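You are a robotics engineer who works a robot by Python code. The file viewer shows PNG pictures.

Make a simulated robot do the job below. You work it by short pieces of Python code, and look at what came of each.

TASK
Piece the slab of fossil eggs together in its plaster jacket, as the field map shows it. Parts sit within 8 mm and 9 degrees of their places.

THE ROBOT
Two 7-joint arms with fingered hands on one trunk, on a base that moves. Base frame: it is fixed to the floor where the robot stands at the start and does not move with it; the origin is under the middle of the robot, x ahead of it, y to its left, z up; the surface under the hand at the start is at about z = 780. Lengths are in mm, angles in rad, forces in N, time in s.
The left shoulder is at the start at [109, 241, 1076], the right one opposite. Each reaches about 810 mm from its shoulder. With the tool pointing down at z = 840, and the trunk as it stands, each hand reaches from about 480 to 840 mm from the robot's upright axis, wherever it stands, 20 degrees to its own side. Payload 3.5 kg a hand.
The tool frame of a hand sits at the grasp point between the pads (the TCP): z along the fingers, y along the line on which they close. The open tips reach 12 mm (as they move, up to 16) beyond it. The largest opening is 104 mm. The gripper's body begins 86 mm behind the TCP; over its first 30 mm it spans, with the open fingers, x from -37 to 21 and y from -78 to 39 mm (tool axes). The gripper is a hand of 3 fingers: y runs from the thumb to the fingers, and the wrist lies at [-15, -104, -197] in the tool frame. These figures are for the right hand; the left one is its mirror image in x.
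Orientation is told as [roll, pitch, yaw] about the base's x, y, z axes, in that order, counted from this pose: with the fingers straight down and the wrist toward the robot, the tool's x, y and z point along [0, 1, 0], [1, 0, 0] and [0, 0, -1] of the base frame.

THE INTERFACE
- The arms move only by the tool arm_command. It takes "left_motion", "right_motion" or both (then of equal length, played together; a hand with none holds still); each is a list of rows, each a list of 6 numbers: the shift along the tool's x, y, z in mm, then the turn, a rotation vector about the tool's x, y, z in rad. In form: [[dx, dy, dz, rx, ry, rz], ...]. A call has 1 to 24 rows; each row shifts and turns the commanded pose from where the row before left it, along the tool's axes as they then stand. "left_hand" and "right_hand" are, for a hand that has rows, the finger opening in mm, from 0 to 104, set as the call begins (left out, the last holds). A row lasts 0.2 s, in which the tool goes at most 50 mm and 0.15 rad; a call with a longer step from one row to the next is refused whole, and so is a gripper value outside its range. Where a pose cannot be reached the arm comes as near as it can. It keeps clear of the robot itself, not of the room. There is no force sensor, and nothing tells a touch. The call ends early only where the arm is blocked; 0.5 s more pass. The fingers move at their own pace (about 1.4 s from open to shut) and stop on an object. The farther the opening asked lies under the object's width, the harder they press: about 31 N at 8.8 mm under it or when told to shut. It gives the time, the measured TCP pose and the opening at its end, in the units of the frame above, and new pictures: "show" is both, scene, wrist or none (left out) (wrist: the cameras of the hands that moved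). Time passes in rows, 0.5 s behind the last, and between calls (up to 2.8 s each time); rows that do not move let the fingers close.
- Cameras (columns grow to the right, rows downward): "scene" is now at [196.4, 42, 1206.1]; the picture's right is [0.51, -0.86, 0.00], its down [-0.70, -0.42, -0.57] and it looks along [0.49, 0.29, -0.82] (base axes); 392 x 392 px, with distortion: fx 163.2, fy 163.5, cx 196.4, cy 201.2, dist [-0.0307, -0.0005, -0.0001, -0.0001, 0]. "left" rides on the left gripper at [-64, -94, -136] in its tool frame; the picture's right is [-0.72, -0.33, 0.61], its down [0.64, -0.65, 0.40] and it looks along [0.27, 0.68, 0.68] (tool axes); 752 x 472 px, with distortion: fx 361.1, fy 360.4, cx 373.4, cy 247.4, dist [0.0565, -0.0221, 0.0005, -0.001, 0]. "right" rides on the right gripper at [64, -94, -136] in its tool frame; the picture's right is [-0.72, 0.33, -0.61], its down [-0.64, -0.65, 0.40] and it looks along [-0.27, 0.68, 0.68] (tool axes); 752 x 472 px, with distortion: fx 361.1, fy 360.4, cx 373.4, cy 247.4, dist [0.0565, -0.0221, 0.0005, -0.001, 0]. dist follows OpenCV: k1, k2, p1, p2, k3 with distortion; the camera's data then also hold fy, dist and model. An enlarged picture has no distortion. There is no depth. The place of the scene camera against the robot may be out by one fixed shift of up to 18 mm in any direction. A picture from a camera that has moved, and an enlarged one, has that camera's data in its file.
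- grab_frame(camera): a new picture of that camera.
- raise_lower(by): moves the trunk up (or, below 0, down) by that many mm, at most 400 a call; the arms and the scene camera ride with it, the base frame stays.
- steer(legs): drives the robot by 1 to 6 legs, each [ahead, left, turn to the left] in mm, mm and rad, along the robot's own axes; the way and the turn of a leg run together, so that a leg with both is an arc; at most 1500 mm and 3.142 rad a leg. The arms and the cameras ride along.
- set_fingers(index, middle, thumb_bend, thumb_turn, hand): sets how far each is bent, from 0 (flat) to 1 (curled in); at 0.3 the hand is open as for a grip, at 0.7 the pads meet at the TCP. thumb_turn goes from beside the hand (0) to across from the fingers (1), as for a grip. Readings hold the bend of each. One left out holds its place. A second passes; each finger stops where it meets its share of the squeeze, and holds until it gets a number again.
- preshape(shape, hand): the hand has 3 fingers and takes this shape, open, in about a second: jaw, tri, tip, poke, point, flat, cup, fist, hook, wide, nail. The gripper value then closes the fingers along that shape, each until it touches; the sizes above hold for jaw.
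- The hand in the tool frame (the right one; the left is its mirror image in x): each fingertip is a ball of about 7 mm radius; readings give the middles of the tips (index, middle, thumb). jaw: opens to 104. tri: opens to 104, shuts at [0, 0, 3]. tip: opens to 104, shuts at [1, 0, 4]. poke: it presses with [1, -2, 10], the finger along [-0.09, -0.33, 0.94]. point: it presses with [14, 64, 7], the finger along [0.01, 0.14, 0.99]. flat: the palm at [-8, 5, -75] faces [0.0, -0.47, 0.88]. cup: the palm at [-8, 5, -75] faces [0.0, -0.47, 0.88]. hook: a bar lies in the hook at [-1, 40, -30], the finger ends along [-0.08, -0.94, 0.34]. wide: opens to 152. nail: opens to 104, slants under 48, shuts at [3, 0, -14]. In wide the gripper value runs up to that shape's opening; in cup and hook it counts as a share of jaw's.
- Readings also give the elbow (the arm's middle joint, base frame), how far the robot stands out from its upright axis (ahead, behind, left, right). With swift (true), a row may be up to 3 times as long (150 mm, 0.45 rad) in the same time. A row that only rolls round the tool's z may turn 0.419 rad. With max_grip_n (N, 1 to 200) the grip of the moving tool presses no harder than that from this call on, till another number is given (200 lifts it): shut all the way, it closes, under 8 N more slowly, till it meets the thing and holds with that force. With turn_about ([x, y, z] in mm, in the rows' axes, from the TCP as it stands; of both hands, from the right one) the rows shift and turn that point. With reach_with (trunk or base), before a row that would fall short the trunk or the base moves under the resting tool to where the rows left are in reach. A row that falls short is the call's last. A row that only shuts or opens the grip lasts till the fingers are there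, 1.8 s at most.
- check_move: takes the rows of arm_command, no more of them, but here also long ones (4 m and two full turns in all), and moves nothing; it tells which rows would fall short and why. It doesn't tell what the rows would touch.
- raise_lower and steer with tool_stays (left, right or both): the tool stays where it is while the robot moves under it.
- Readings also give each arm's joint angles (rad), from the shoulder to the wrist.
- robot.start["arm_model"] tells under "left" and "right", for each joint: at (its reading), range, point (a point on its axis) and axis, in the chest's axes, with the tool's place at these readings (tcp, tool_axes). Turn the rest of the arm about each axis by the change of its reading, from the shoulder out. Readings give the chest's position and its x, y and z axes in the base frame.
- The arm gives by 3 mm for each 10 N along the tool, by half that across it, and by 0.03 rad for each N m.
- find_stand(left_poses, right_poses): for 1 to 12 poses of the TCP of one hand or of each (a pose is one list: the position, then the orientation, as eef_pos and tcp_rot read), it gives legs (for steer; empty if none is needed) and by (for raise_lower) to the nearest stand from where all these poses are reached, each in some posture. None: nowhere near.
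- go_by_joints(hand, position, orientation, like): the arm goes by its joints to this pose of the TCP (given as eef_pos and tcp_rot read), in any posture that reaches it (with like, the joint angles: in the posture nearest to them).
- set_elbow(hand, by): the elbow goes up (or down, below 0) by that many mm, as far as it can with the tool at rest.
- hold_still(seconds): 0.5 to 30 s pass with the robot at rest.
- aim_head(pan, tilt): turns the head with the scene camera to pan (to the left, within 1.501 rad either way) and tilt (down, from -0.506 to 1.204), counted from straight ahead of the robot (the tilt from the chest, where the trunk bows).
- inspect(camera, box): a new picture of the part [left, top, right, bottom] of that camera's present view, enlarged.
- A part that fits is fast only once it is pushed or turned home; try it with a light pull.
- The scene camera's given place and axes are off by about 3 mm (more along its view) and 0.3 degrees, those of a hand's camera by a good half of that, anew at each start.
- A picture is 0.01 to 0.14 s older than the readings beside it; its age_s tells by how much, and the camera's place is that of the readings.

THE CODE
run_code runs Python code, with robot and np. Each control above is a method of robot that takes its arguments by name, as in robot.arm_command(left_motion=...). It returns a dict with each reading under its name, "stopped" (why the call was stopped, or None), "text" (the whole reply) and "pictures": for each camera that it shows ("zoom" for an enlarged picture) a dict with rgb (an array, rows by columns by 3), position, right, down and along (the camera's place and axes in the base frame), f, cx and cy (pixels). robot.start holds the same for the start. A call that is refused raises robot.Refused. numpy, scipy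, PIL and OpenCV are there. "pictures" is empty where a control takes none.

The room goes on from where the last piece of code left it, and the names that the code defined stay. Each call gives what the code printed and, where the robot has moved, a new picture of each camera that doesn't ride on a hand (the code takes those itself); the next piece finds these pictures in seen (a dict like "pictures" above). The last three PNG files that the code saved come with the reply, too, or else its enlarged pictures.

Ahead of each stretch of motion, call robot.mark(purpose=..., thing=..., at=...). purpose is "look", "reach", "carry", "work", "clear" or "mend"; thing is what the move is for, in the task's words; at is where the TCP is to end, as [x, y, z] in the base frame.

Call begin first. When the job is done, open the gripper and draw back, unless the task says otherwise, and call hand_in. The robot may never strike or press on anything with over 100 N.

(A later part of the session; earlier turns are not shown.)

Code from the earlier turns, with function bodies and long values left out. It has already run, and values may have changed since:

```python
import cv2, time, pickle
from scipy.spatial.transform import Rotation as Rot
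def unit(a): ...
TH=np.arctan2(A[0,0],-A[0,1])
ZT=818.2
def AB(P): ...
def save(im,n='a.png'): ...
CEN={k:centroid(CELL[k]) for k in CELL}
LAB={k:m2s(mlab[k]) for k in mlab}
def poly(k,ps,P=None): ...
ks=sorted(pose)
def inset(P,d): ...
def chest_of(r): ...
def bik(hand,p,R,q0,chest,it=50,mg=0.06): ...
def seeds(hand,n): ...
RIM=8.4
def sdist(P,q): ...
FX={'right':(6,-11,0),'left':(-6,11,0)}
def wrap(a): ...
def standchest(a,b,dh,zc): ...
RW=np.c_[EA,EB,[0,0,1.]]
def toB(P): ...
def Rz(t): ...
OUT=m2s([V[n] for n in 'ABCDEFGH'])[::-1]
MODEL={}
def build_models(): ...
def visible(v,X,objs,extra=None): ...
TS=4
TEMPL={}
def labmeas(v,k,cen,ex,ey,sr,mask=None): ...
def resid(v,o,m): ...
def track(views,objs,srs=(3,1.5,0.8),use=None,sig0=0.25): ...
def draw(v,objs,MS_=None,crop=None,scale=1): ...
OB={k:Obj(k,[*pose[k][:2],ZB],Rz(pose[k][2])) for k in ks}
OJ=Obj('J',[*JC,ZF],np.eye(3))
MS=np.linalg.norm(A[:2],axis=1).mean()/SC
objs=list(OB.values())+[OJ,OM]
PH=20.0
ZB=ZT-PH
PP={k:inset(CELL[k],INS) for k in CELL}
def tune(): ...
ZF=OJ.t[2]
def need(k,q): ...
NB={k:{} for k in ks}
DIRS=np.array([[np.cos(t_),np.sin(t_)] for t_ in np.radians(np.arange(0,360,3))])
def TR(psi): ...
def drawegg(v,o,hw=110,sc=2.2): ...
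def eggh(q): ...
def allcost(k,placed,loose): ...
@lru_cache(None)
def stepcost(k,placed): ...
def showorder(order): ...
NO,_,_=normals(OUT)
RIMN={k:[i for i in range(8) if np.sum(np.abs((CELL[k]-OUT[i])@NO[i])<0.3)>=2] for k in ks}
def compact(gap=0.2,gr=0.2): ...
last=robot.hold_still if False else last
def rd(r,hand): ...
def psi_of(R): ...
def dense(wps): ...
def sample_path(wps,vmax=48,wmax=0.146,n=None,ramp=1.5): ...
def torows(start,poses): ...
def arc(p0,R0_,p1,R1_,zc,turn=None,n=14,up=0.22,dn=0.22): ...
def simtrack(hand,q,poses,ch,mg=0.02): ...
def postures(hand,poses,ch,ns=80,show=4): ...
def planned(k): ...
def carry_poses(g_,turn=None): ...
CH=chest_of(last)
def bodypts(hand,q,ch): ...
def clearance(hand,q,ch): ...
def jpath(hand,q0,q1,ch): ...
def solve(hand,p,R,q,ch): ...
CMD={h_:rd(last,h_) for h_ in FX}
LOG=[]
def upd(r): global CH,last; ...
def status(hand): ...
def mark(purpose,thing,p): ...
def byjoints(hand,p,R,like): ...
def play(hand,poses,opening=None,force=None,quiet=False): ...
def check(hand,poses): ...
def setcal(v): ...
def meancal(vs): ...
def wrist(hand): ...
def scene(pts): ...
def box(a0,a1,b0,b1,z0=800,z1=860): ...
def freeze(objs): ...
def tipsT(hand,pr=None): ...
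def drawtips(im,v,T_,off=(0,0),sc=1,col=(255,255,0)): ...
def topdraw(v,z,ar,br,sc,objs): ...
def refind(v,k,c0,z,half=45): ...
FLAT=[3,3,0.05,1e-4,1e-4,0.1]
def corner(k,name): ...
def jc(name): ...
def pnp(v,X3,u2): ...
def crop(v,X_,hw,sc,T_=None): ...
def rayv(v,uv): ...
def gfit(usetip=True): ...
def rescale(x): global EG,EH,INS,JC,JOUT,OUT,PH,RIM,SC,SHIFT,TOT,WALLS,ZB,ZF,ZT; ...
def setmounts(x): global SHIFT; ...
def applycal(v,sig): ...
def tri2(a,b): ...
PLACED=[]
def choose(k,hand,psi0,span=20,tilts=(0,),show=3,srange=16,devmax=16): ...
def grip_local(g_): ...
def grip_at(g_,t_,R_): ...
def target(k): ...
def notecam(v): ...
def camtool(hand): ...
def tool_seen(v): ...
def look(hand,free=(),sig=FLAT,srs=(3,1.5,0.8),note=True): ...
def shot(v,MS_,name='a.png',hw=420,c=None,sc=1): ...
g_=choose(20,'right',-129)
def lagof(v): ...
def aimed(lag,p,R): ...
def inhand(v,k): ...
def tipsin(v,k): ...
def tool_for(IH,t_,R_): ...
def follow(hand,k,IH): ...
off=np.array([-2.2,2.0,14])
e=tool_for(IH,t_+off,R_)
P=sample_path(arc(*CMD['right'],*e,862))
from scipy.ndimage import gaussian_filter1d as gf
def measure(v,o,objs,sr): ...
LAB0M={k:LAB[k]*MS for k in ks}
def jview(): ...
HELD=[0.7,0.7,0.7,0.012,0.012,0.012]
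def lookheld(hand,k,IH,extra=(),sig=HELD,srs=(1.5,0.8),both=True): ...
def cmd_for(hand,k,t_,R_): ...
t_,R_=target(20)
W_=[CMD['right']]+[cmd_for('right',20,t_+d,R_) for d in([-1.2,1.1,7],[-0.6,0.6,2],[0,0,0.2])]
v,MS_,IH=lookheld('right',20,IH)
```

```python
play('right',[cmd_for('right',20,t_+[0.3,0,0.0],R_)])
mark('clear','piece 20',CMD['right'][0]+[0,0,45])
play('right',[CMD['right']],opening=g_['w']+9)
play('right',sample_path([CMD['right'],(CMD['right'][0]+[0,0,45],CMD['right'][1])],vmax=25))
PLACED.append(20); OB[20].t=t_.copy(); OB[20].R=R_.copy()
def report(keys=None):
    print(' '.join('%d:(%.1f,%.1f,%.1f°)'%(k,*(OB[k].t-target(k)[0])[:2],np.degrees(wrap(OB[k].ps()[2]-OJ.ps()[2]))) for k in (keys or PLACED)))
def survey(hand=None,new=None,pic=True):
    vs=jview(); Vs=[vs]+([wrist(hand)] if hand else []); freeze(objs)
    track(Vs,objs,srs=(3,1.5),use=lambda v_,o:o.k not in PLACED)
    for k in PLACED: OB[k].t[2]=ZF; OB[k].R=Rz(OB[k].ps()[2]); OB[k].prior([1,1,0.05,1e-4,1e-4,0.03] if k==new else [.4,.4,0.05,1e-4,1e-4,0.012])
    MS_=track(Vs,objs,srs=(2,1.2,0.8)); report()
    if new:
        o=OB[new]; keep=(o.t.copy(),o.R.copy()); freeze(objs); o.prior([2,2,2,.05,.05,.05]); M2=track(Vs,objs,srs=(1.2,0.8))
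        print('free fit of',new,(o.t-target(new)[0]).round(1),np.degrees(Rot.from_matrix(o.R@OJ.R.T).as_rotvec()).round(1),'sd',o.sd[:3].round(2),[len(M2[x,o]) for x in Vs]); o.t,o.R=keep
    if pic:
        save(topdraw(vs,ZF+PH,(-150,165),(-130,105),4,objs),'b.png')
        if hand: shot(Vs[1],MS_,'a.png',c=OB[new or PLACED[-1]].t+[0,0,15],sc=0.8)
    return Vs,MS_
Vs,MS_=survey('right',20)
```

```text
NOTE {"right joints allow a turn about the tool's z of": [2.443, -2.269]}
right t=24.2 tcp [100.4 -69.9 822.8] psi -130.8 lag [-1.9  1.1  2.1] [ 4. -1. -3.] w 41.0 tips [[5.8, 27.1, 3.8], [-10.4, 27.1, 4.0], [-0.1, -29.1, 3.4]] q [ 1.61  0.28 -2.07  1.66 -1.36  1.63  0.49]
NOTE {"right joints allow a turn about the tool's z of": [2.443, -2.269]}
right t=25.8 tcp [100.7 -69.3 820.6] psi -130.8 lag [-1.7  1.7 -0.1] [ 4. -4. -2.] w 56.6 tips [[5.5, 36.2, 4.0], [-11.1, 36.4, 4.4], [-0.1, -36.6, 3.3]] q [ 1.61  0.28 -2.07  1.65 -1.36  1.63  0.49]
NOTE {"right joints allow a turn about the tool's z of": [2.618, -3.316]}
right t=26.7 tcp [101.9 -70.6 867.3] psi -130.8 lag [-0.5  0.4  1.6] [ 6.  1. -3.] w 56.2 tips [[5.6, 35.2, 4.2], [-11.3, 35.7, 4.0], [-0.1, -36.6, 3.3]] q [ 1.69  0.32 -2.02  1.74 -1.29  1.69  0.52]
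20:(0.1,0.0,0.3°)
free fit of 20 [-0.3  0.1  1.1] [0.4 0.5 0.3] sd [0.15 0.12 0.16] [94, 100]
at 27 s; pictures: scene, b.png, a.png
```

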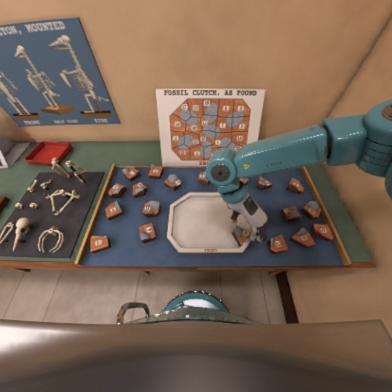

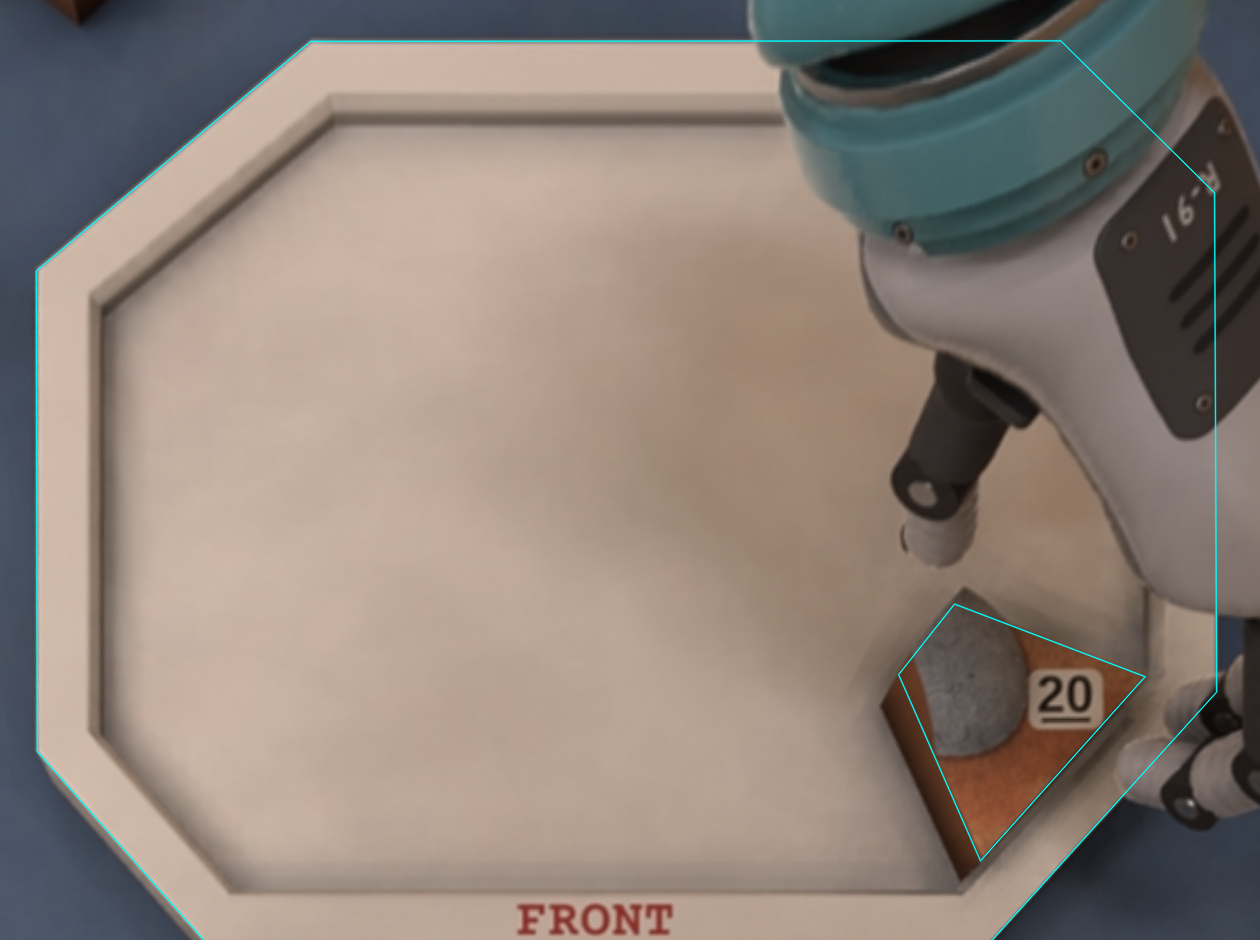

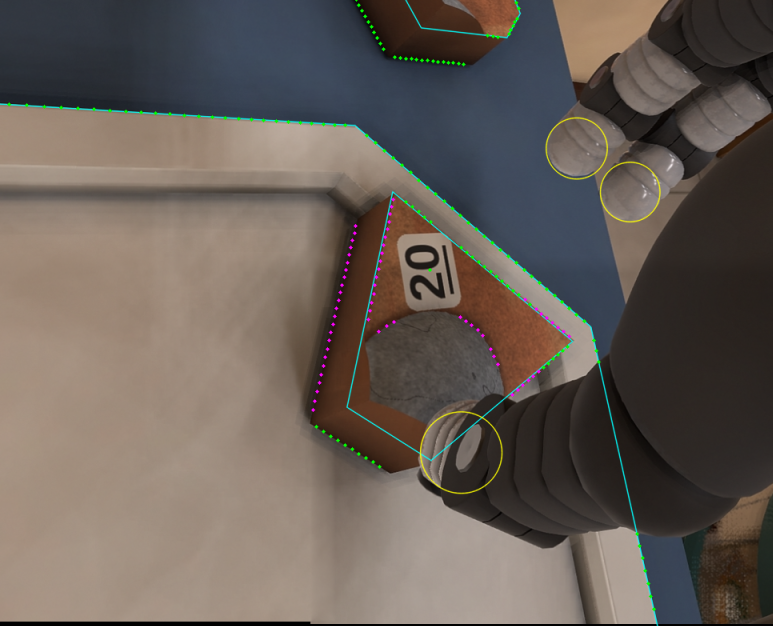

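```python
ZF+=0.9; RIM-=0.9; OJ.t[2]=ZF; build_models(); tune(); OB[20].t[2]=ZF
Vs,MS_=survey('right',20,pic=False)
def chest_at(dz=0,da=0,db=0,dh=0):
    x,y,t_=last['robot x, y, heading']; ab=AB([x,y,0]); return standchest(ab[0]+da,ab[1]+db,t_-TH+dh,CH[0][2]+dz)
def seq(g_,turn=None,zc=862):
    k=g_['k']; a=grip_at(g_,OB[k].t,OB[k].R); t_,R_=target(k); b=grip_at(g_,t_+[0,0,g_['drop']],R_)
    return [(a[0]+[0,0,45],a[1]),a]+sample_path(arc(*a,*b,zc+g_['zf']-16,turn),ramp=0)+[(b[0]+[0,0,40],b[1])]
def reachtab(g_,stands=((0,0,0),(-60,0,0),(-120,0,0),(60,0,0)),ns=40):
    hand=g_['hand']; k=g_['k']; d=wrap(-OB[k].ps()[2]); turns=[d]+([d-np.sign(d)*2*np.pi] if abs(d)>2.4 else [])
    for tn in turns:
        P=seq(g_,tn); d0=wrap(psi_of(P[0][1])-psi_of(CMD[hand][1]))
        for st_ in stands:
            ch=chest_at(*st_); txt=''
            for t0 in [d0]+([d0-np.sign(d0)*2*np.pi] if abs(d0)>1.8 else []):
                A_=sample_path(arc(*CMD[hand],*P[0],868,t0),ramp=0); ok,mm,Q=simtrack(hand,[last[hand+'_joint angles']],[CMD[hand]]+A_+P,ch); txt+=' rows(%.0f): %s %.2f'%(np.degrees(t0),ok[0],mm[0])
            q,ok=bik(hand,np.repeat(toB(P[0][0])[None],ns,0),np.repeat((RW@P[0][1])[None],ns,0),seeds(hand,ns),ch,60,0.1); q=q[ok]; best='none'
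            if len(q):
                ok,mm,Q=simtrack(hand,q,P,ch)
                if ok.any(): i=np.argmax(np.where(ok,mm,-1)); best='%d ok, best %.2f %s j4min %.2f'%(ok.sum(),mm[i],Q[0,i].round(2).tolist(),Q[:,i,3].min())
            print('  turn %.0f stand'%np.degrees(tn),st_,txt,'| any:',best)
ga=choose(6,'right',3,show=1); reachtab(ga,((0,0,0),(60,0,0),(0,-60,40),(60,-60,40),(60,0,40)))
gb=choose(6,'right',-177,show=1); reachtab(gb,((0,0,0),(-60,0,0),(-120,0,0),(0,0,50),(-60,0,50)))
gc=choose(6,'left',3,show=1); reachtab(gc,((0,0,0),(-60,0,0),(-120,0,0),(0,0,50),(-60,0,50)))
```

```text
20:(-0.1,-0.0,0.3°)
free fit of 20 [-0.3  0.1  0.2] [0.5 0.5 0.4] sd [0.15 0.12 0.15] [94, 100]
k6 right psi 2.5 pick -68 s 6 dev [ 2.  2. -2.] mg 7.0 w 46.9 tilt 0 zf 15.6 zt 15.6 drop 0.0 room 23.0 cost 1.0
  turn 70 stand (0, 0, 0)  rows(63): True 0.03 | any: 11 ok, best 0.03 [1.41, 0.28, -1.6, 1.17, 0.8, -1.71, 2.12] j4min 1.06
  turn 70 stand (60, 0, 0)  rows(63): True 0.02 | any: 17 ok, best 0.24 [1.12, 0.12, -1.27, 0.82, 0.43, -1.59, 1.92] j4min 0.57
  turn 70 stand (0, -60, 40)  rows(63): False 0.02 | any: none
  turn 70 stand (60, -60, 40)  rows(63): False 0.02 | any: none
  turn 70 stand (60, 0, 40)  rows(63): False 0.02 | any: none
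k6 right psi -177.5 pick 112 s 2 dev [-3. -3.  2.] mg 10.0 w 47.4 tilt 0 zf 15.6 zt 15.6 drop 0.0 room 20.2 cost 0.8
  turn 70 stand (0, 0, 0)  rows(-117): False 0.03 rows(243): False 0.02 | any: none
  turn 70 stand (-60, 0, 0)  rows(-117): True 0.25 rows(243): False 0.02 | any: 30 ok, best 0.50 [1.69, 0.44, -1.79, 0.76, 2.36, -1.43, -1.76] j4min 0.65
  turn 70 stand (-120, 0, 0)  rows(-117): True 0.17 rows(243): False 0.02 | any: 25 ok, best 0.42 [1.93, 0.56, -1.9, 1.04, 2.45, -1.39, -1.64] j4min 1.00
  turn 70 stand (0, 0, 50)  rows(-117): True 0.37 rows(243): False 0.02 | any: 21 ok, best 0.50 [1.56, 0.51, -1.89, 0.93, -0.75, 1.25, 1.36] j4min 0.78
  turn 70 stand (-60, 0, 50)  rows(-117): True 0.31 rows(243): False 0.02 | any: 33 ok, best 0.44 [1.63, 0.66, -1.63, 1.21, 2.18, -1.33, -1.54] j4min 1.14
k6 left psi 2.5 pick -68 s 1 dev [ 2.  2. -2.] mg 7.0 w 47.1 tilt 0 zf 15.6 zt 15.6 drop 0.0 room 27.8 cost 1.0
  turn 70 stand (0, 0, 0)  rows(-68): False 0.02 | any: none
  turn 70 stand (-60, 0, 0)  rows(-68): False 0.02 | any: none
  turn 70 stand (-120, 0, 0)  rows(-68): False 0.02 | any: none
  turn 70 stand (0, 0, 50)  rows(-68): False 0.02 | any: none
  turn 70 stand (-60, 0, 50)  rows(-68): False 0.02 | any: none
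at 27 s; pictures: 397_zoom.png, 398_zoom.png, 399_zoom.png
```

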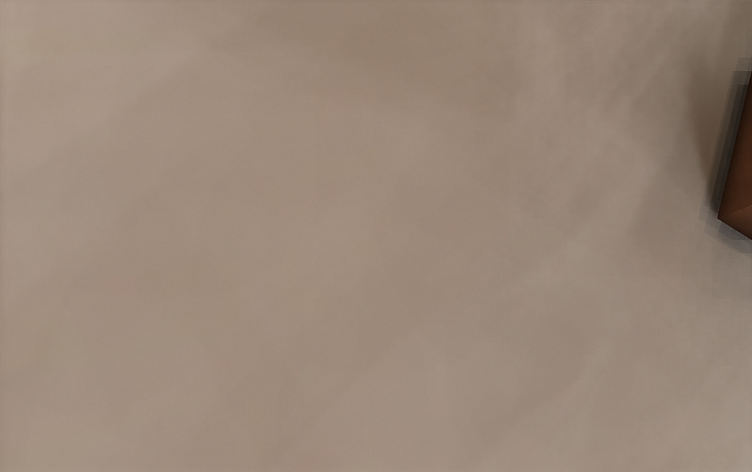

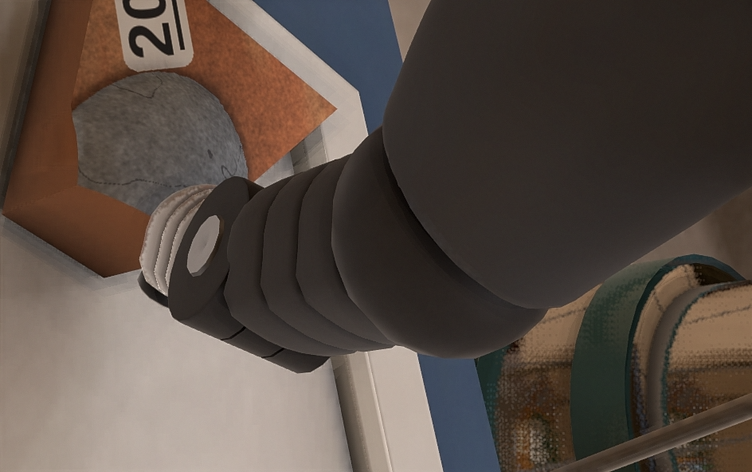

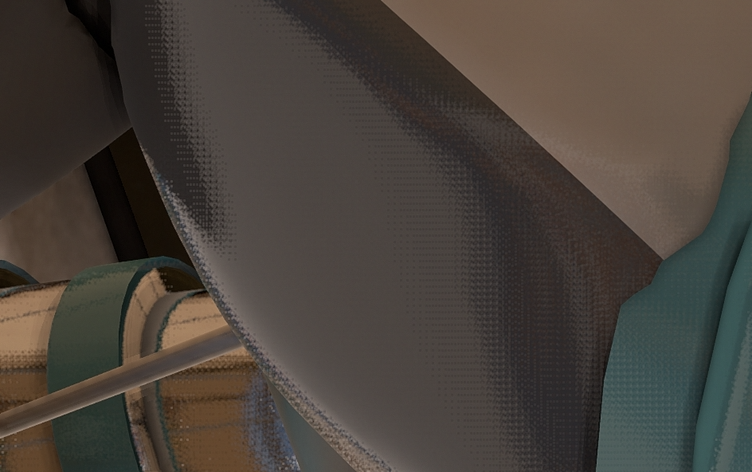

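```python
PLACED+=[6]
g1=choose(1,'right',-90,show=1); reachtab(g1,((-60,0,0),(-100,0,0),(-60,0,40)))
g1=choose(1,'left',-90,show=1); reachtab(g1,((-60,0,0),(-100,0,0),(-60,0,40)))
PLACED+=[1]
g1=choose(7,'left',-90,show=1); reachtab(g1,((-60,0,0),(-100,0,0),(-60,0,40)))
PLACED+=[7]
g1=choose(9,'left',-90,show=1); reachtab(g1,((-60,0,0),(-100,0,0),(-60,0,40)))
PLACED+=[9]
g1=choose(11,'left',-6,show=1); reachtab(g1,((-60,0,0),(-100,0,0),(-60,0,40)))
g1=choose(11,'right',-6,show=1); reachtab(g1,((-60,0,0),(-100,0,0),(-60,0,40)))
PLACED[:]=[20]; save(np.zeros((8,8,3),np.uint8))
```

```text
k1 right psi -89.0 pick 50 s 11 dev [ 3.  3. -5.] mg 6.9 w 56.4 tilt 0 zf 13.5 zt 13.5 drop 0.0 room 17.4 cost 2.7
  turn -139 stand (-60, 0, 0)  rows(-179): False 0.02 rows(181): True 0.15 | any: 7 ok, best 0.02 [1.41, 0.07, -1.34, 1.25, -2.14, 1.02, -2.85] j4min 1.18
  turn -139 stand (-100, 0, 0)  rows(-179): False 0.02 rows(181): True 0.07 | any: 3 ok, best 0.02 [1.85, 0.11, -1.8, 1.36, -1.79, 0.78, -2.62] j4min 1.32
  turn -139 stand (-60, 0, 40)  rows(-179): False 0.02 rows(181): True 0.15 | any: 5 ok, best 0.04 [2.17, -0.16, -2.46, 1.46, -1.62, 0.21, -2.18] j4min 1.39
  turn 221 stand (-60, 0, 0)  rows(-179): False 0.02 rows(181): False 0.02 | any: none
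  turn 221 stand (-100, 0, 0)  rows(-179): False 0.02 rows(181): False 0.02 | any: 11 ok, best 0.03 [2.16, -0.06, -2.28, 1.36, 1.8, -0.4, 0.52] j4min 1.02
  turn 221 stand (-60, 0, 40)  rows(-179): False 0.02 rows(181): False 0.02 | any: 12 ok, best 0.13 [2.07, -0.06, -2.31, 1.46, 1.43, -0.36, 0.89] j4min 1.17
k1 left psi -89.0 pick 50 s 6 dev [ 3.  3. -5.] mg 6.9 w 56.9 tilt 0 zf 13.5 zt 13.5 drop 0.0 room 17.4 cost 2.7
  turn -139 stand (-60, 0, 0)  rows(50): False 0.02 | any: 5 ok, best 0.37 [1.79, 0.16, -1.91, 1.43, 1.11, -1.62, 2.2] j4min 1.37
  turn -139 stand (-100, 0, 0)  rows(50): False 0.02 | any: 5 ok, best 0.42 [2.02, 0.16, -2.02, 1.53, 1.29, -1.57, 2.26] j4min 1.49
  turn -139 stand (-60, 0, 40)  rows(50): False 0.02 | any: 6 ok, best 0.31 [1.78, 0.21, -1.89, 1.62, 1.1, -1.7, 2.33] j4min 1.56
  turn 221 stand (-60, 0, 0)  rows(50): False 0.02 | any: none
  turn 221 stand (-100, 0, 0)  rows(50): False 0.02 | any: 4 ok, best 0.02 [1.72, 0.23, -1.62, 1.53, -2.19, 1.86, -1.02] j4min 0.65
  turn 221 stand (-60, 0, 40)  rows(50): False 0.02 | any: none
k7 left psi -92.0 pick 47 s -3 dev [ 6.  6. -6.] mg 10.5 w 55.1 tilt 0 zf 13.5 zt 13.5 drop 0.0 room 28.9 cost 1.9
  turn -139 stand (-60, 0, 0)  rows(47): False 0.02 | any: 3 ok, best 0.32 [1.26, 0.53, -1.06, 1.42, 0.46, -1.69, 1.47] j4min 1.35
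  turn -139 stand (-100, 0, 0)  rows(47): False 0.02 | any: 5 ok, best 0.28 [1.49, 0.62, -1.25, 1.53, 0.66, -1.72, 1.58] j4min 1.49
  turn -139 stand (-60, 0, 40)  rows(47): False 0.02 | any: 5 ok, best 0.27 [1.29, 0.65, -1.19, 1.64, 0.56, -1.73, 1.62] j4min 1.58
  turn 221 stand (-60, 0, 0)  rows(47): False 0.02 | any: none
  turn 221 stand (-100, 0, 0)  rows(47): False 0.02 | any: 3 ok, best 0.02 [1.44, 0.61, -1.18, 1.53, -2.53, 1.75, -1.6] j4min 0.64
  turn 221 stand (-60, 0, 40)  rows(47): False 0.02 | any: 1 ok, best 0.02 [1.13, 0.58, -0.95, 1.64, -2.75, 1.81, -1.66] j4min 0.88
k9 left psi -93.5 pick 80 s -3 dev [ 2.  2. -1.] mg 16.9 w 49.5 tilt 0 zf 13.5 zt 13.5 drop 0.0 room 55.4 cost 0.6
  turn -174 stand (-60, 0, 0)  rows(80): False 0.02 | any: 2 ok, best 0.23 [1.6, 0.04, -1.57, 0.75, 0.91, -1.78, 2.09] j4min 0.62
  turn -174 stand (-100, 0, 0)  rows(80): False 0.02 | any: 3 ok, best 0.34 [1.92, 0.07, -2.05, 0.94, 1.44, -1.67, 2.23] j4min 0.89
  turn -174 stand (-60, 0, 40)  rows(80): False 0.02 | any: 3 ok, best 0.28 [1.76, 0.16, -1.91, 1.11, 1.26, -1.73, 2.36] j4min 1.03
  turn 186 stand (-60, 0, 0)  rows(80): False 0.02 | any: none
  turn 186 stand (-100, 0, 0)  rows(80): False 0.02 | any: none
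  turn 186 stand (-60, 0, 40)  rows(80): False 0.02 | any: none
k11 left psi -5.0 pick -27 s -3 dev [-0. -0.  1.] mg 13.5 w 48.4 tilt 0 zf 13.5 zt 13.5 drop 0.0 room 16.8 cost 0.2
  turn 22 stand (-60, 0, 0)  rows(-28): False 0.02 | any: 6 ok, best 0.42 [1.75, 0.13, -1.87, 1.31, -2.05, 0.83, -2.16] j4min 1.25
  turn 22 stand (-100, 0, 0)  rows(-28): False 0.02 | any: 5 ok, best 0.37 [1.97, 0.13, -1.97, 1.42, 1.21, -0.82, 1.06] j4min 1.38
  turn 22 stand (-60, 0, 40)  rows(-28): False 0.02 | any: 8 ok, best 0.28 [1.98, 0.08, -2.16, 1.52, -2.04, 0.69, -1.82] j4min 1.46
k11 right psi -5.0 pick -27 s 2 dev [-0. -0.  1.] mg 13.5 w 48.4 tilt 0 zf 13.5 zt 13.5 drop 0.0 room 16.8 cost 0.2
  turn 22 stand (-60, 0, 0)  rows(103): True 0.14 rows(-257): False 0.02 | any: 13 ok, best 0.26 [1.54, 0.15, -1.54, 1.35, -2.43, 1.6, -1.45] j4min 1.28
  turn 22 stand (-100, 0, 0)  rows(103): True 0.06 rows(-257): False 0.02 | any: 14 ok, best 0.24 [1.96, 0.13, -1.95, 1.46, 1.13, -1.41, 1.91] j4min 1.42
  turn 22 stand (-60, 0, 40)  rows(103): True 0.15 rows(-257): False 0.02 | any: 14 ok, best 0.19 [1.76, 0.16, -1.87, 1.55, -2.18, 1.5, -1.16] j4min 1.49
at 27 s; pictures: a.png
```

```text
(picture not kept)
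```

```python
g_=gb; pg,Rg=grip_at(g_,OB[6].t,OB[6].R)
mark('reach','piece 6',pg)
upd(robot.raise_lower(by=-80,tool_stays='right')); status('right')
for h_ in FX: CMD[h_]=rd(last,h_)
print(CH[0],CMD['left'][0])
def approach_path(g_,turn=None,zc=868):
    k=g_['k']; pg,Rg=grip_at(g_,OB[k].t,OB[k].R); hov=(np.r_[pg[:2],max(pg[2]+25,ZT+14+11+8)],Rg)
    return sample_path(arc(*CMD[g_['hand']],*hov,zc,turn))
A_=approach_path(g_); print(len(A_),check('right',A_+seq(g_)[1:]))
ok,mm,Q=simtrack('right',[last['right_joint angles']],A_+seq(g_)[1:],CH); print(ok,mm,clearance('right',Q[:,0],CH))
```

```text
right t=28.7 tcp [101.9 -70.5 867.8] psi -130.8 lag [-0.4  0.5  2.1] [ 5.  0. -3.] w 56.2 tips [[5.6, 35.2, 4.2], [-11.3, 35.7, 4.0], [-0.1, -36.6, 3.3]] q [ 1.92  0.39 -1.91  1.94 -1.13  1.78  0.65]
[  82.8  189.5 1121.5] [-485.0294817   -65.14677183 1070.5       ]
16 every row is in reach
[ True] [0.23366882] {'table': np.float64(-60.0), 'board': np.float64(61.0), 'back': np.float64(194.0), 'wall': np.float64(164.0)}
at 29 s; pictures: scene
```

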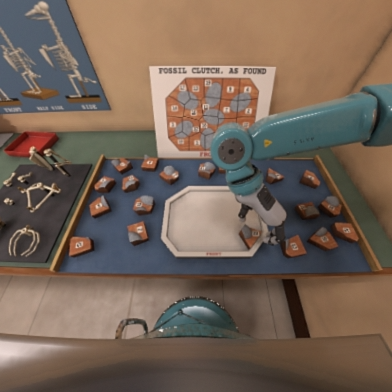

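```python
def clearance(hand,q,ch):
    X_=bodypts(hand,q,ch); rad=np.array([8,8,8,15,25,30,60,55,55,50.])
    a_,b_,z_=X_[...,0],X_[...,1],X_[...,2]
    board=np.maximum((271+(z_-787)*0.577-b_)*0.866,np.maximum(np.abs(a_-13)-203,z_-1048))
    return {k:float(x) for k,x in dict(table=(np.where(b_>-200,z_-838,999)-rad).min().round(0),board=(board-rad).min().round(0),back=(474-b_-rad).min().round(0),wall=(564-a_-rad).min().round(0)).items()}
def upd(r):
    global last,CH
    last=r; CH=chest_of(r); LOG.append({k:v for k,v in r.items() if k not in('pictures','text')})
    if r['stopped']: print('STOPPED:',r['stopped'])
    extra=[k for k in r if k not in robot.start and 'allow a turn' not in k]
    if extra: print('NOTE',{k:r[k] for k in extra})
def goodfit(v,k,MS_):
    m=MS_[v,OB[k]]
    if len(m)<20: return False
    r=np.abs(resid(v,OB[k],m)[0]); return (r<0.4).mean()>0.7 and ((m[:,8]==4).any() or ((m[:,8]==0)&(r<0.35)).sum()>20)
def pick(g_,force=12,slack=15):
    """from the hover: look, sink, look, close, measure"""
    k=g_['k']; hand=g_['hand']; v,MS_=look(hand,[k]); o=OB[k]
    if not goodfit(v,k,MS_) or np.linalg.norm(o.t-o.t0)>1.0: shot(v,MS_); raise RuntimeError('piece not where expected')
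    lag=lagof(v); pg,Rg=grip_at(g_,o.t,o.R); e=aimed(lag,pg,Rg)
    play(hand,sample_path([CMD[hand],(e[0]+[0,0,min(24,CMD[hand][0][2]-e[0][2]-4)],e[1]),e],vmax=15),quiet=True)
    v,MS_=look(hand,[k]); p,R=tool_seen(v); pg,Rg=grip_at(g_,o.t,o.R); print('off',(p-pg).round(1),'tips over foot',(tipsT(hand,(p,R))[:,2]-ZB).round(1))
    if np.linalg.norm(p-pg)>2.2 or np.linalg.norm(o.t-o.t0)>1.0: shot(v,MS_); raise RuntimeError('hand off the grip')
    return close(g_,force)
def close(g_,force=12):
    k=g_['k']; hand=g_['hand']
    play(hand,[CMD[hand]],opening=0,force=force)
    v,MS_=look(hand,[k],sig=[3,3,0.2,0.004,0.004,0.1]); shot(v,MS_,sc=0.8); T_=tipsin(v,k); print('tip heights',T_[:,2].round(1),'from faces',sdist(PP[k],T_[:,:2]+CEN[k]).round(1))
    return inhand(v,k)
play('right',A_,opening=g_['w']+15)
IH=pick(g_)
```

```text
right t=32.4 tcp [138.4 159.6 841.1] psi 112.6 lag [-0.1  0.5 -2.3] [-6. -1.  4.] w 60.6 tips [[5.9, 38.2, 4.3], [-11.3, 37.7, 3.8], [-1.2, -38.9, 3.2]] q [ 1.74  0.44 -1.86  0.8  -0.73  1.42  1.39]
seen tcp-read [-0.4 -0.2 -0.1] [-0.  2. -3.] cam sd [0.08 0.1  0.13] | 6: d[ 0.2 -0.1  0.   0.   0.  -0. ] n92/93
seen tcp-read [0.  0.1 0.1] [ 2.  2. -0.] cam sd [0.11 0.11 0.17] | 6: d[-0. -0.  0. -0. -0.  0.] n70/70
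off [-0.1 -0.4  0.7] tips over foot [15.6 16.2 16.9]
right t=35.0 tcp [138.7 158.6 810. ] psi 112.6 lag [-0.6 -0.2 -1.8] [-4. -0.  5.] w 43.3 tips [[6.6, 27.5, 3.6], [-11.0, 27.7, 4.0], [-0.6, -29.2, 2.9]] q [ 1.68  0.44 -1.86  0.78 -0.74  1.38  1.35]
seen tcp-read [0.2 0.  0. ] [ 2.  1. -0.] cam sd [0.1  0.1  0.16] | 6: d[ 0.9  0.1  0.  -0.  -0.1  0.2] n62/64
tip heights [16.3 16.  17. ] from faces [3.6 4.6 5.3]
at 35 s; pictures: scene, a.png
```

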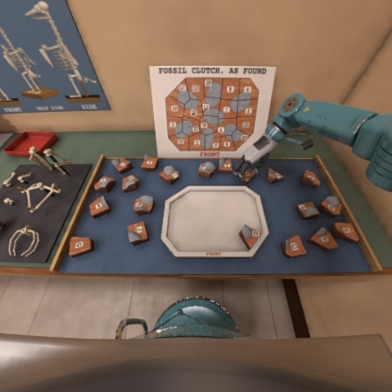

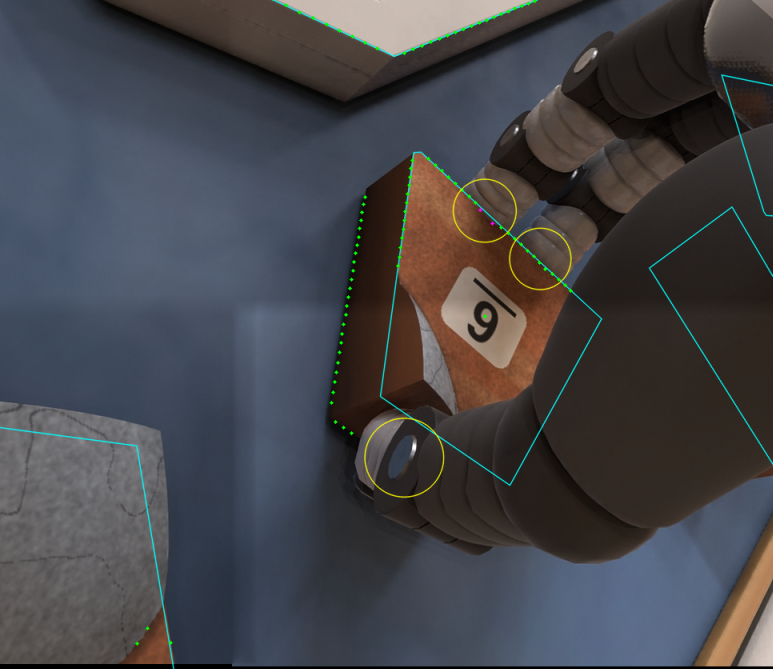

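```python
def tipneed(T_):
    nd=np.full(len(T_),ZF+8.)
    for j in PLACED:
        q=((T_-OB[j].t)@OB[j].R)[:,:2]+CEN[j]; nd=np.maximum(nd,ZF+need(j,q))
    q=((T_-OJ.t)@OJ.R)[:,:2]; d=sdist(OUT,q)
    return np.maximum(nd,np.where((d>-3)&(d<23),ZF+RIM+7.6,0))
def tips_local(hand,IH,opens=(0,)):
    T_=np.array(last[hand+'_fingertips']); T_=np.vstack([T_+np.array([[0,1,0],[0,1,0],[0,-1,0.]])*o_ for o_ in opens]); return (T_-IH[0])@IH[1]
def lift_needed(hand,IH,t_,R_,opens=(0,)):
    T_=tips_local(hand,IH,opens)@R_.T+t_; return (tipneed(T_)-T_[:,2]).max()
def opendir(k,rim):
    nn=[n_ for j,n_ in NB[k].items() if j in PLACED]+([NO[i] for i in RIMN[k]] if rim else [])
    if not nn: return np.array([-.7,.7]),1
    c=(-DIRS@np.array(nn).T).min(1); return DIRS[np.argmax(c)],c.max()
def gaps(k,t_,R_):
    P=(np.c_[PP[k]-CEN[k],np.zeros(len(PP[k]))]@R_.T+t_)[:,:2]; out={}
    for j in PLACED:
        if j==k or np.linalg.norm(OB[j].t[:2]-t_[:2])>95: continue
        Q=poly(j,OB[j].ps(),PP[j]); d=min(sdist(Q,P).min(),sdist(P,Q).min())
        if d<12: out[j]=round(float(d),1)
    d=-sdist(inset(OUT,-0.6),((np.c_[P,np.zeros(len(P))]-OJ.t)@OJ.R)[:,:2]).max()
    if d<8: out['rim']=round(float(d),1)
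    return out
def carry(g_,IH,turn=None,clear=4.5,zc=862,d=None,extra=4):
    k=g_['k']; hand=g_['hand']; t_,R_=target(k); drop=max(0.6,lift_needed(hand,IH,t_,R_,(0,2,4,6)))
    d_,op=opendir(k,drop<6)
    if op<0.3 and drop<6: d_,op=opendir(k,False)
    if d is not None: d_=unit(np.array(d,float))
    off=np.r_[d_*min(clear/max(op,0.1),12),0]
    hgt=max(drop,RIM+1,max(lift_needed(hand,IH,t_+off*s_+[x,y,0],R_) for s_ in(0.5,1) for x in(-1.5,1.5) for y in(-1.5,1.5)))+extra
    print('drop %.1f'%drop,'open %.2f'%op,'off',off.round(1),'first stop %.1f'%hgt,'gaps there',gaps(k,t_+off,R_),'at target',gaps(k,t_,R_))
    e=tool_for(IH,t_+off+[0,0,hgt],R_); P=sample_path(arc(*CMD[hand],*e,zc+g_['zf']-16,turn))
    res=check(hand,P+[tool_for(IH,t_+[0,0,drop],R_)])
    if 'every row' not in res: raise RuntimeError(res)
    mark('carry','piece %d'%k,tool_for(IH,t_+[0,0,drop],R_)[0]); play(hand,P)
    v,MS_,IH=lookheld(hand,k,IH,extra=[j for j in NB[k] if j in PLACED]); print('gaps',gaps(k,OB[k].t,OB[k].R))
    return IH
def slide(g_,IH,adj=(0,0),dturn=0,dz=0):
    k=g_['k']; hand=g_['hand']; t_,R_=target(k); t_=t_+np.r_[adj,0]; R_=Rz(np.radians(dturn))@R_; drop=max(0.6,lift_needed(hand,IH,t_,R_,(0,2,4,6)))+dz
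    rel=OB[k].t-t_; W_=[CMD[hand]]
    for s_ in(0.7,0.4,0.15,0):
        z=drop+(rel[2]-drop)*s_*0.7; xy=rel[:2]*s_
        z=max(z,lift_needed(hand,IH,t_+np.r_[xy,0],R_))
        if s_>0 and gaps(k,t_+np.r_[xy,0],R_).get('rim',9)<0: z=max(z,min(rel[2],RIM+1.5))
        W_.append(cmd_for(hand,k,t_+np.r_[xy,z],R_))
    print('release height %.1f'%drop); play(hand,sample_path(W_,vmax=5,ramp=1))
    v,MS_,IH=lookheld(hand,k,IH,extra=[j for j in NB[k] if j in PLACED]); print('gaps',gaps(k,OB[k].t,OB[k].R),'fingers clear by %.1f'%(1-lift_needed(hand,IH,OB[k].t,OB[k].R,(0,2,4,6))))
    return IH
def release(g_,by=8,up=45):
    k=g_['k']; hand=g_['hand']; p,R=CMD[hand]; top=np.r_[p[:2],max(p[2]+25,866)]
    mark('clear','piece %d'%k,top)
    play(hand,[CMD[hand]],opening=g_['w']+by,quiet=True)
    play(hand,sample_path([CMD[hand],(top,R)],vmax=25),quiet=True)
    PLACED.append(k); OB[k].t[2]=ZF; OB[k].R=Rz(OB[k].ps()[2])
    Vs,MS_=survey(hand,k); print('gaps',gaps(k,OB[k].t,OB[k].R)); return Vs,MS_
IH=carry(g_,IH)
```

```text
drop 0.6 open 0.54 off [-6.9  4.5  0. ] first stop 12.6 gaps there {20: 4.8, 'rim': 5.3} at target {20: 0.2, 'rim': 0.3}
right t=37.9 tcp [ 60.2 -84.7 835.3] psi -177.3 lag [ 2.  -0.9 -1. ] [-7. -1.  5.] w 42.1 tips [[6.6, 27.5, 3.6], [-11.0, 27.7, 4.0], [0.4, -29.7, 2.3]] q [ 1.84  0.44 -1.93  1.85 -0.96  1.42  1.2 ]
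held 6: slip [-1.2  0.4 -0.1 -0.3 -0.4  0.6] n1/2 n25/28 sd [0.27 0.27 0.34] [0.61 0.64 0.26] | from target [-7.7  4.3 11.7] [-0.7 -0.5  0.8] cam sd [0.19 0.33 0.29]
   nb 20 moved [ 0.5 -0.3 -0.7] n [92, 30]
gaps {20: 5.4, 'rim': 4.7}
at 38 s; pictures: scene, a.png, b.png
```

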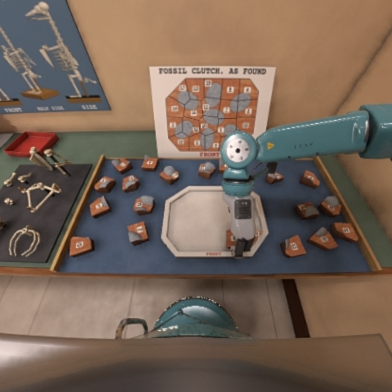

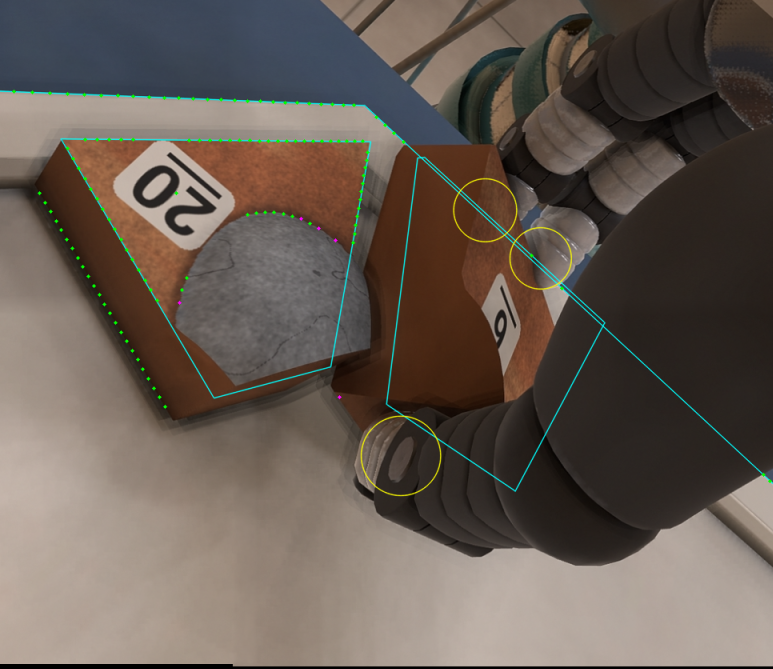

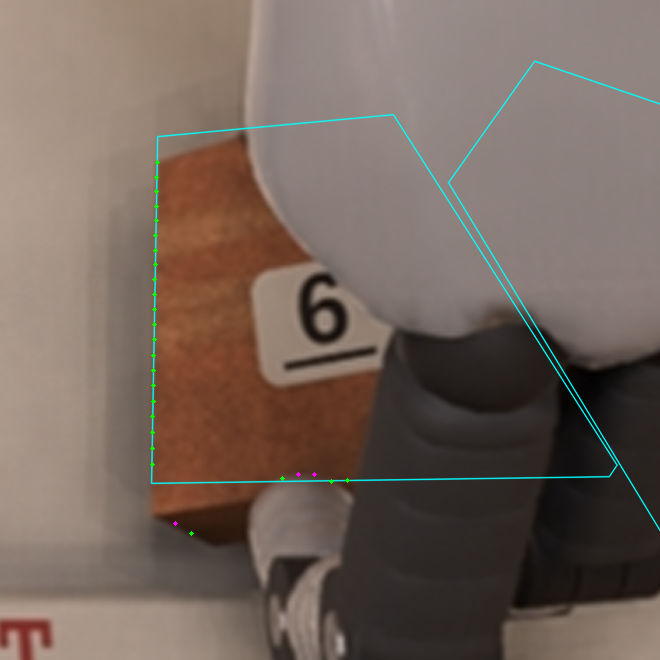

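```python
v=wrist('right'); vs=jview(); freeze(objs); track([v,vs],objs,srs=(3,1.5),use=lambda v_,o:o.k!=6)
def search_tilt(Vs,k,IH0,angs=np.arange(-50,51,3)):
    p,R=tool_seen(Vs[0]); o=OB[k]; c=p+R@np.array([-2*(1 if Vs[0].name=='right' else -1),0,3.7]); best=[]
    for an in angs:
        D=Rot.from_rotvec(R[:,1]*np.radians(an)).as_matrix(); o.t=c+D@(p+R@IH0[0]-c); o.R=D@R@IH0[1]; freeze(objs); o.prior([2,2,2,.05,.05,.05])
        for x in Vs: x.prior([.05]*3+[1e-4]*3)
        M_=track(Vs,objs,srs=(3,1.5,0.8),use=lambda v_,o_:o_.k==k)
        sc_=sum(((np.abs(resid(x,o,M_[x,o])[0])<.35)*np.where(M_[x,o][:,8]==4,10,1)).sum() for x in Vs); best.append((sc_,an,o.t.copy(),o.R.copy()))
    best.sort(key=lambda x:-x[0]); print([(int(b[0]),int(b[1])) for b in best[:6]]); o.t,o.R=best[0][2:]; o.prior([2,2,2,.05,.05,.05])
    return track(Vs,objs,srs=(1,0.8))
MS_=search_tilt([v,vs],6,IH,np.arange(-45,46,4))
o=OB[6]; print((o.t-target(6)[0]).round(1),np.degrees(Rot.from_matrix(o.R).as_rotvec()).round(1))
print('foot corners over floor',(o.w(np.c_[PP[6]-CEN[6],np.zeros(len(PP[6]))])-[0,0,ZF]).round(1))
T_=tipsin(v,6); print('tip heights',T_[:,2].round(1),'from faces',sdist(PP[6],T_[:,:2]+CEN[6]).round(1),T_.round(1))
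shot(v,MS_,'a.png'); save(draw(vs,objs,MS_,crop=(o.t+[0,0,15],330),scale=3.5),'b.png')
```

```text
[(109, 39), (108, 43), (90, 31), (90, 35), (89, 23), (89, 27)]
[ 1.2  5.  15.7] [  2.3 -33.3   0.1]
foot corners over floor [[  42.9 -106.7    0.7]
 [  89.8 -107.2   31.4]
 [  90.8 -105.8   32.2]
 [  73.2  -58.8   22.7]
 [  47.3  -61.1    5.6]]
tip heights [10.2 19.6 13.6] from faces [3.9 4.8 5.5] [[  9.2 -25.1  10.2]
 [ -5.6 -25.9  19.6]
 [  1.7  31.9  13.6]]
at 38 s; pictures: a.png, b.png
```

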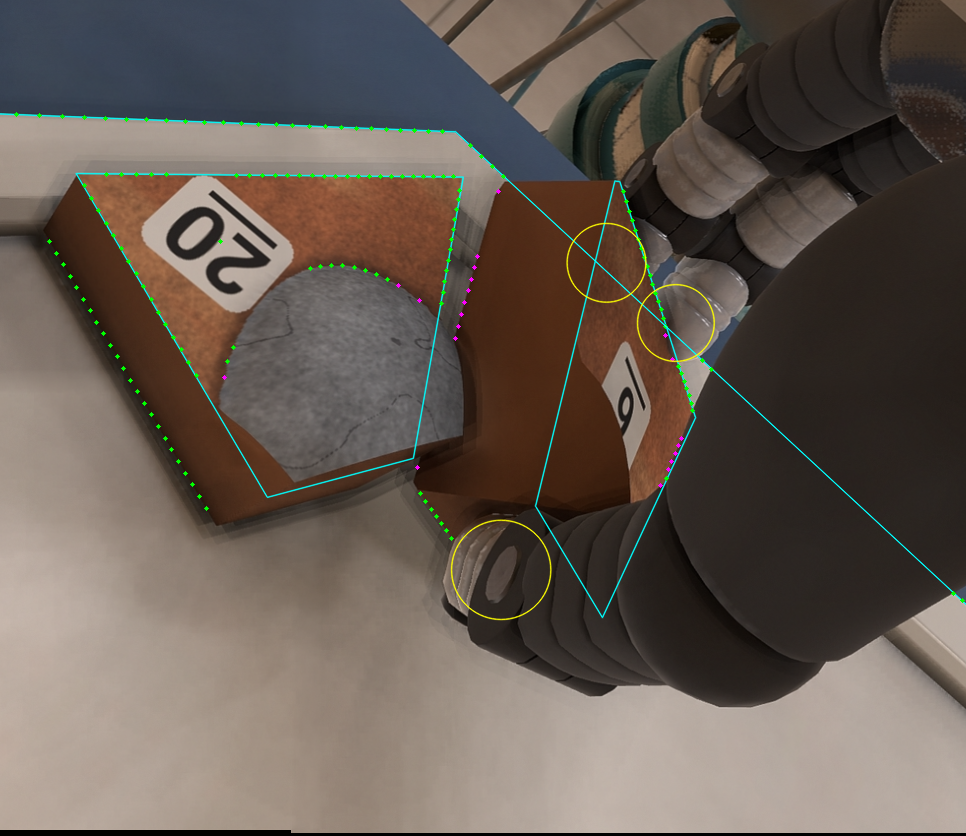

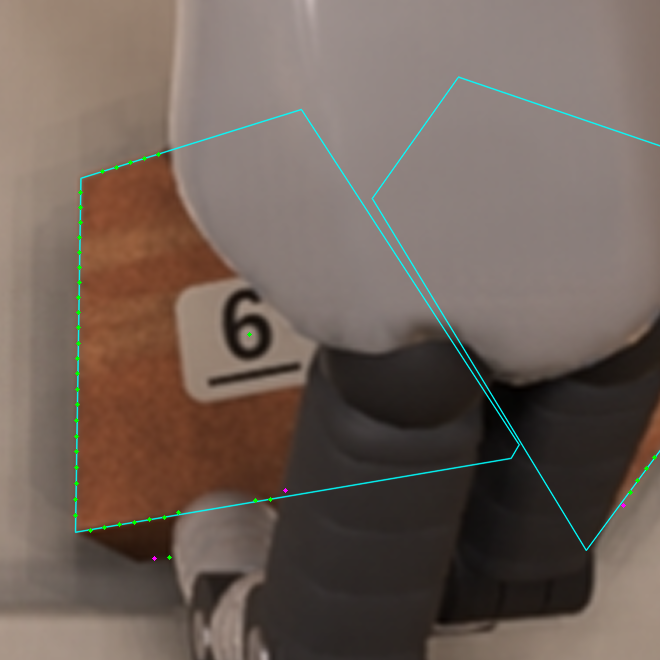

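```python
p,R=CMD['right']; mark('mend','piece 6',p+[-14,7,-12])
W_=[(p,R),(p+[-6,3,4],R),(p+[-14,7,2],R),(p+[-14,7,-12],R)]
IHt=inhand(v,6)
play('right',sample_path(W_,vmax=6,ramp=1))
v=wrist('right'); vs=jview(); follow('right',6,IH); freeze(objs); track([v,vs],objs,srs=(3,1.5),use=lambda v_,o:o.k!=6)
MS_=search_tilt([v,vs],6,(IH[0]+[0,0,-1.5],IH[1]),np.arange(-9,34,3))
o=OB[6]; print((o.t-target(6)[0]).round(1),np.degrees(Rot.from_matrix(o.R).as_rotvec()).round(1))
print('foot corners over floor',(o.w(np.c_[PP[6]-CEN[6],np.zeros(len(PP[6]))])-[0,0,ZF]).round(1))
T_=tipsin(v,6); print('tip heights',T_[:,2].round(1),'from faces',sdist(PP[6],T_[:,:2]+CEN[6]).round(1),T_.round(1))
shot(v,MS_,'a.png',sc=0.8); save(draw(vs,objs,MS_,crop=(o.t+[0,0,15],330),scale=3.5),'b.png')
```

```text
right t=39.6 tcp [ 45.  -77.8 823.8] psi -177.3 lag [ 0.8 -1.  -0.5] [-6.  1.  5.] w 41.7 tips [[6.5, 26.7, 3.6], [-10.8, 26.8, 3.3], [1.5, -28.7, 2.8]] q [ 1.81  0.39 -1.93  1.78 -0.97  1.42  1.18]
[(116, 21), (116, 24), (114, -9), (114, 12), (114, 18), (112, -6)]
[-16.   12.7   5.3] [ -0.3 -12.4   0.6]
foot corners over floor [[ 22.  -99.5  -0.3]
 [ 76.7 -98.8  11.8]
 [ 77.9 -97.4  12.1]
 [ 57.5 -50.8   7.3]
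 [ 27.3 -53.7   0.7]]
tip heights [10.7 14.8 12.9] from faces [3.6 4.4 4. ] [[  8.3 -24.8  10.7]
 [ -8.5 -25.6  14.8]
 [  1.6  30.4  12.9]]
at 40 s; pictures: scene, a.png, b.png
```

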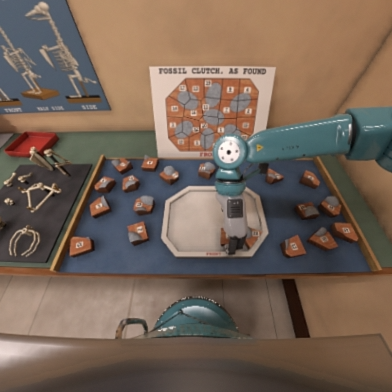

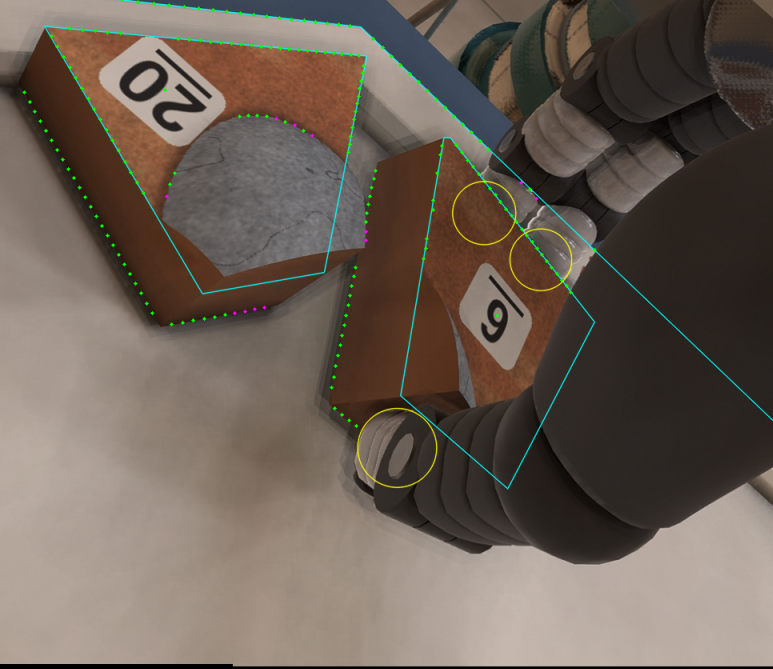

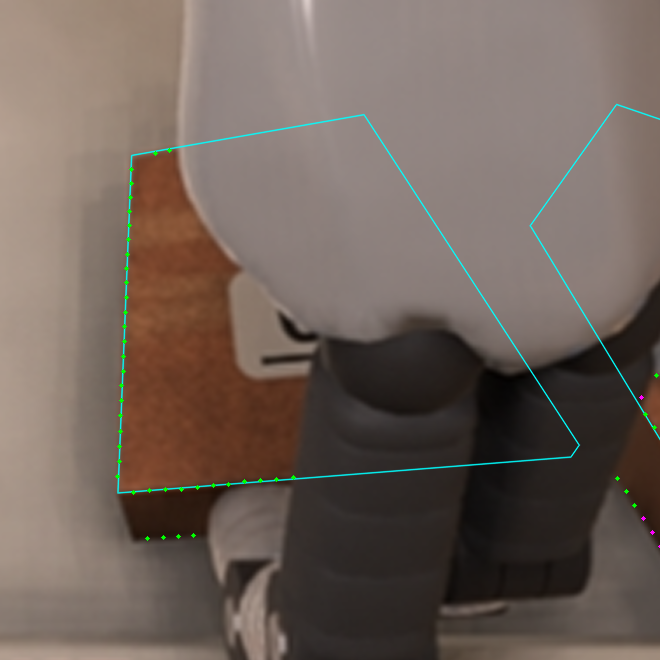

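```python
play('right',[CMD['right']],opening=g_['w']+6,quiet=True)
play('right',[CMD['right']],opening=0,force=16)
v=wrist('right'); vs=jview(); freeze(objs); track([v,vs],objs,srs=(3,1.5),use=lambda v_,o:o.k!=6)
o=OB[6]; o.t=np.r_[o.t[:2]+[0.6,0],ZF]; o.R=Rz(0.01); o.prior([3,3,.3,.005,.005,.1]); OB[20].prior(FLAT); MS_=track([v,vs],objs,srs=(3,1.5,.8))
print((o.t-target(6)[0]).round(1),np.degrees(Rot.from_matrix(o.R).as_rotvec()).round(1)); report()
T_=tipsin(v,6); print('tip heights',T_[:,2].round(1),'from faces',sdist(PP[6],T_[:,:2]+CEN[6]).round(1),T_.round(1)); IH=inhand(v,6)
shot(v,MS_,'a.png',sc=0.8); save(draw(vs,objs,MS_,crop=(o.t+[0,0,15],330),scale=3.5),'b.png')
```

```text
right t=41.9 tcp [ 45.5 -77.3 823.2] psi -177.5 lag [ 1.3 -0.5 -1.1] [-8. -0.  2.] w 42.7 tips [[6.5, 28.7, 3.9], [-11.1, 26.3, 4.2], [0.1, -30.2, 2.7]] q [ 1.81  0.39 -1.93  1.78 -0.97  1.42  1.18]
[-18.7  12.9   0.2] [-0.  -0.  -0.1]
20:(0.5,0.1,-0.6°)
tip heights [16.3 16.1 17.1] from faces [5.3 3.7 5.9] [[  8.6 -26.5  16.3]
 [ -9.1 -24.9  16.1]
 [ -0.6  32.1  17.1]]
at 42 s; pictures: scene, a.png, b.png
```

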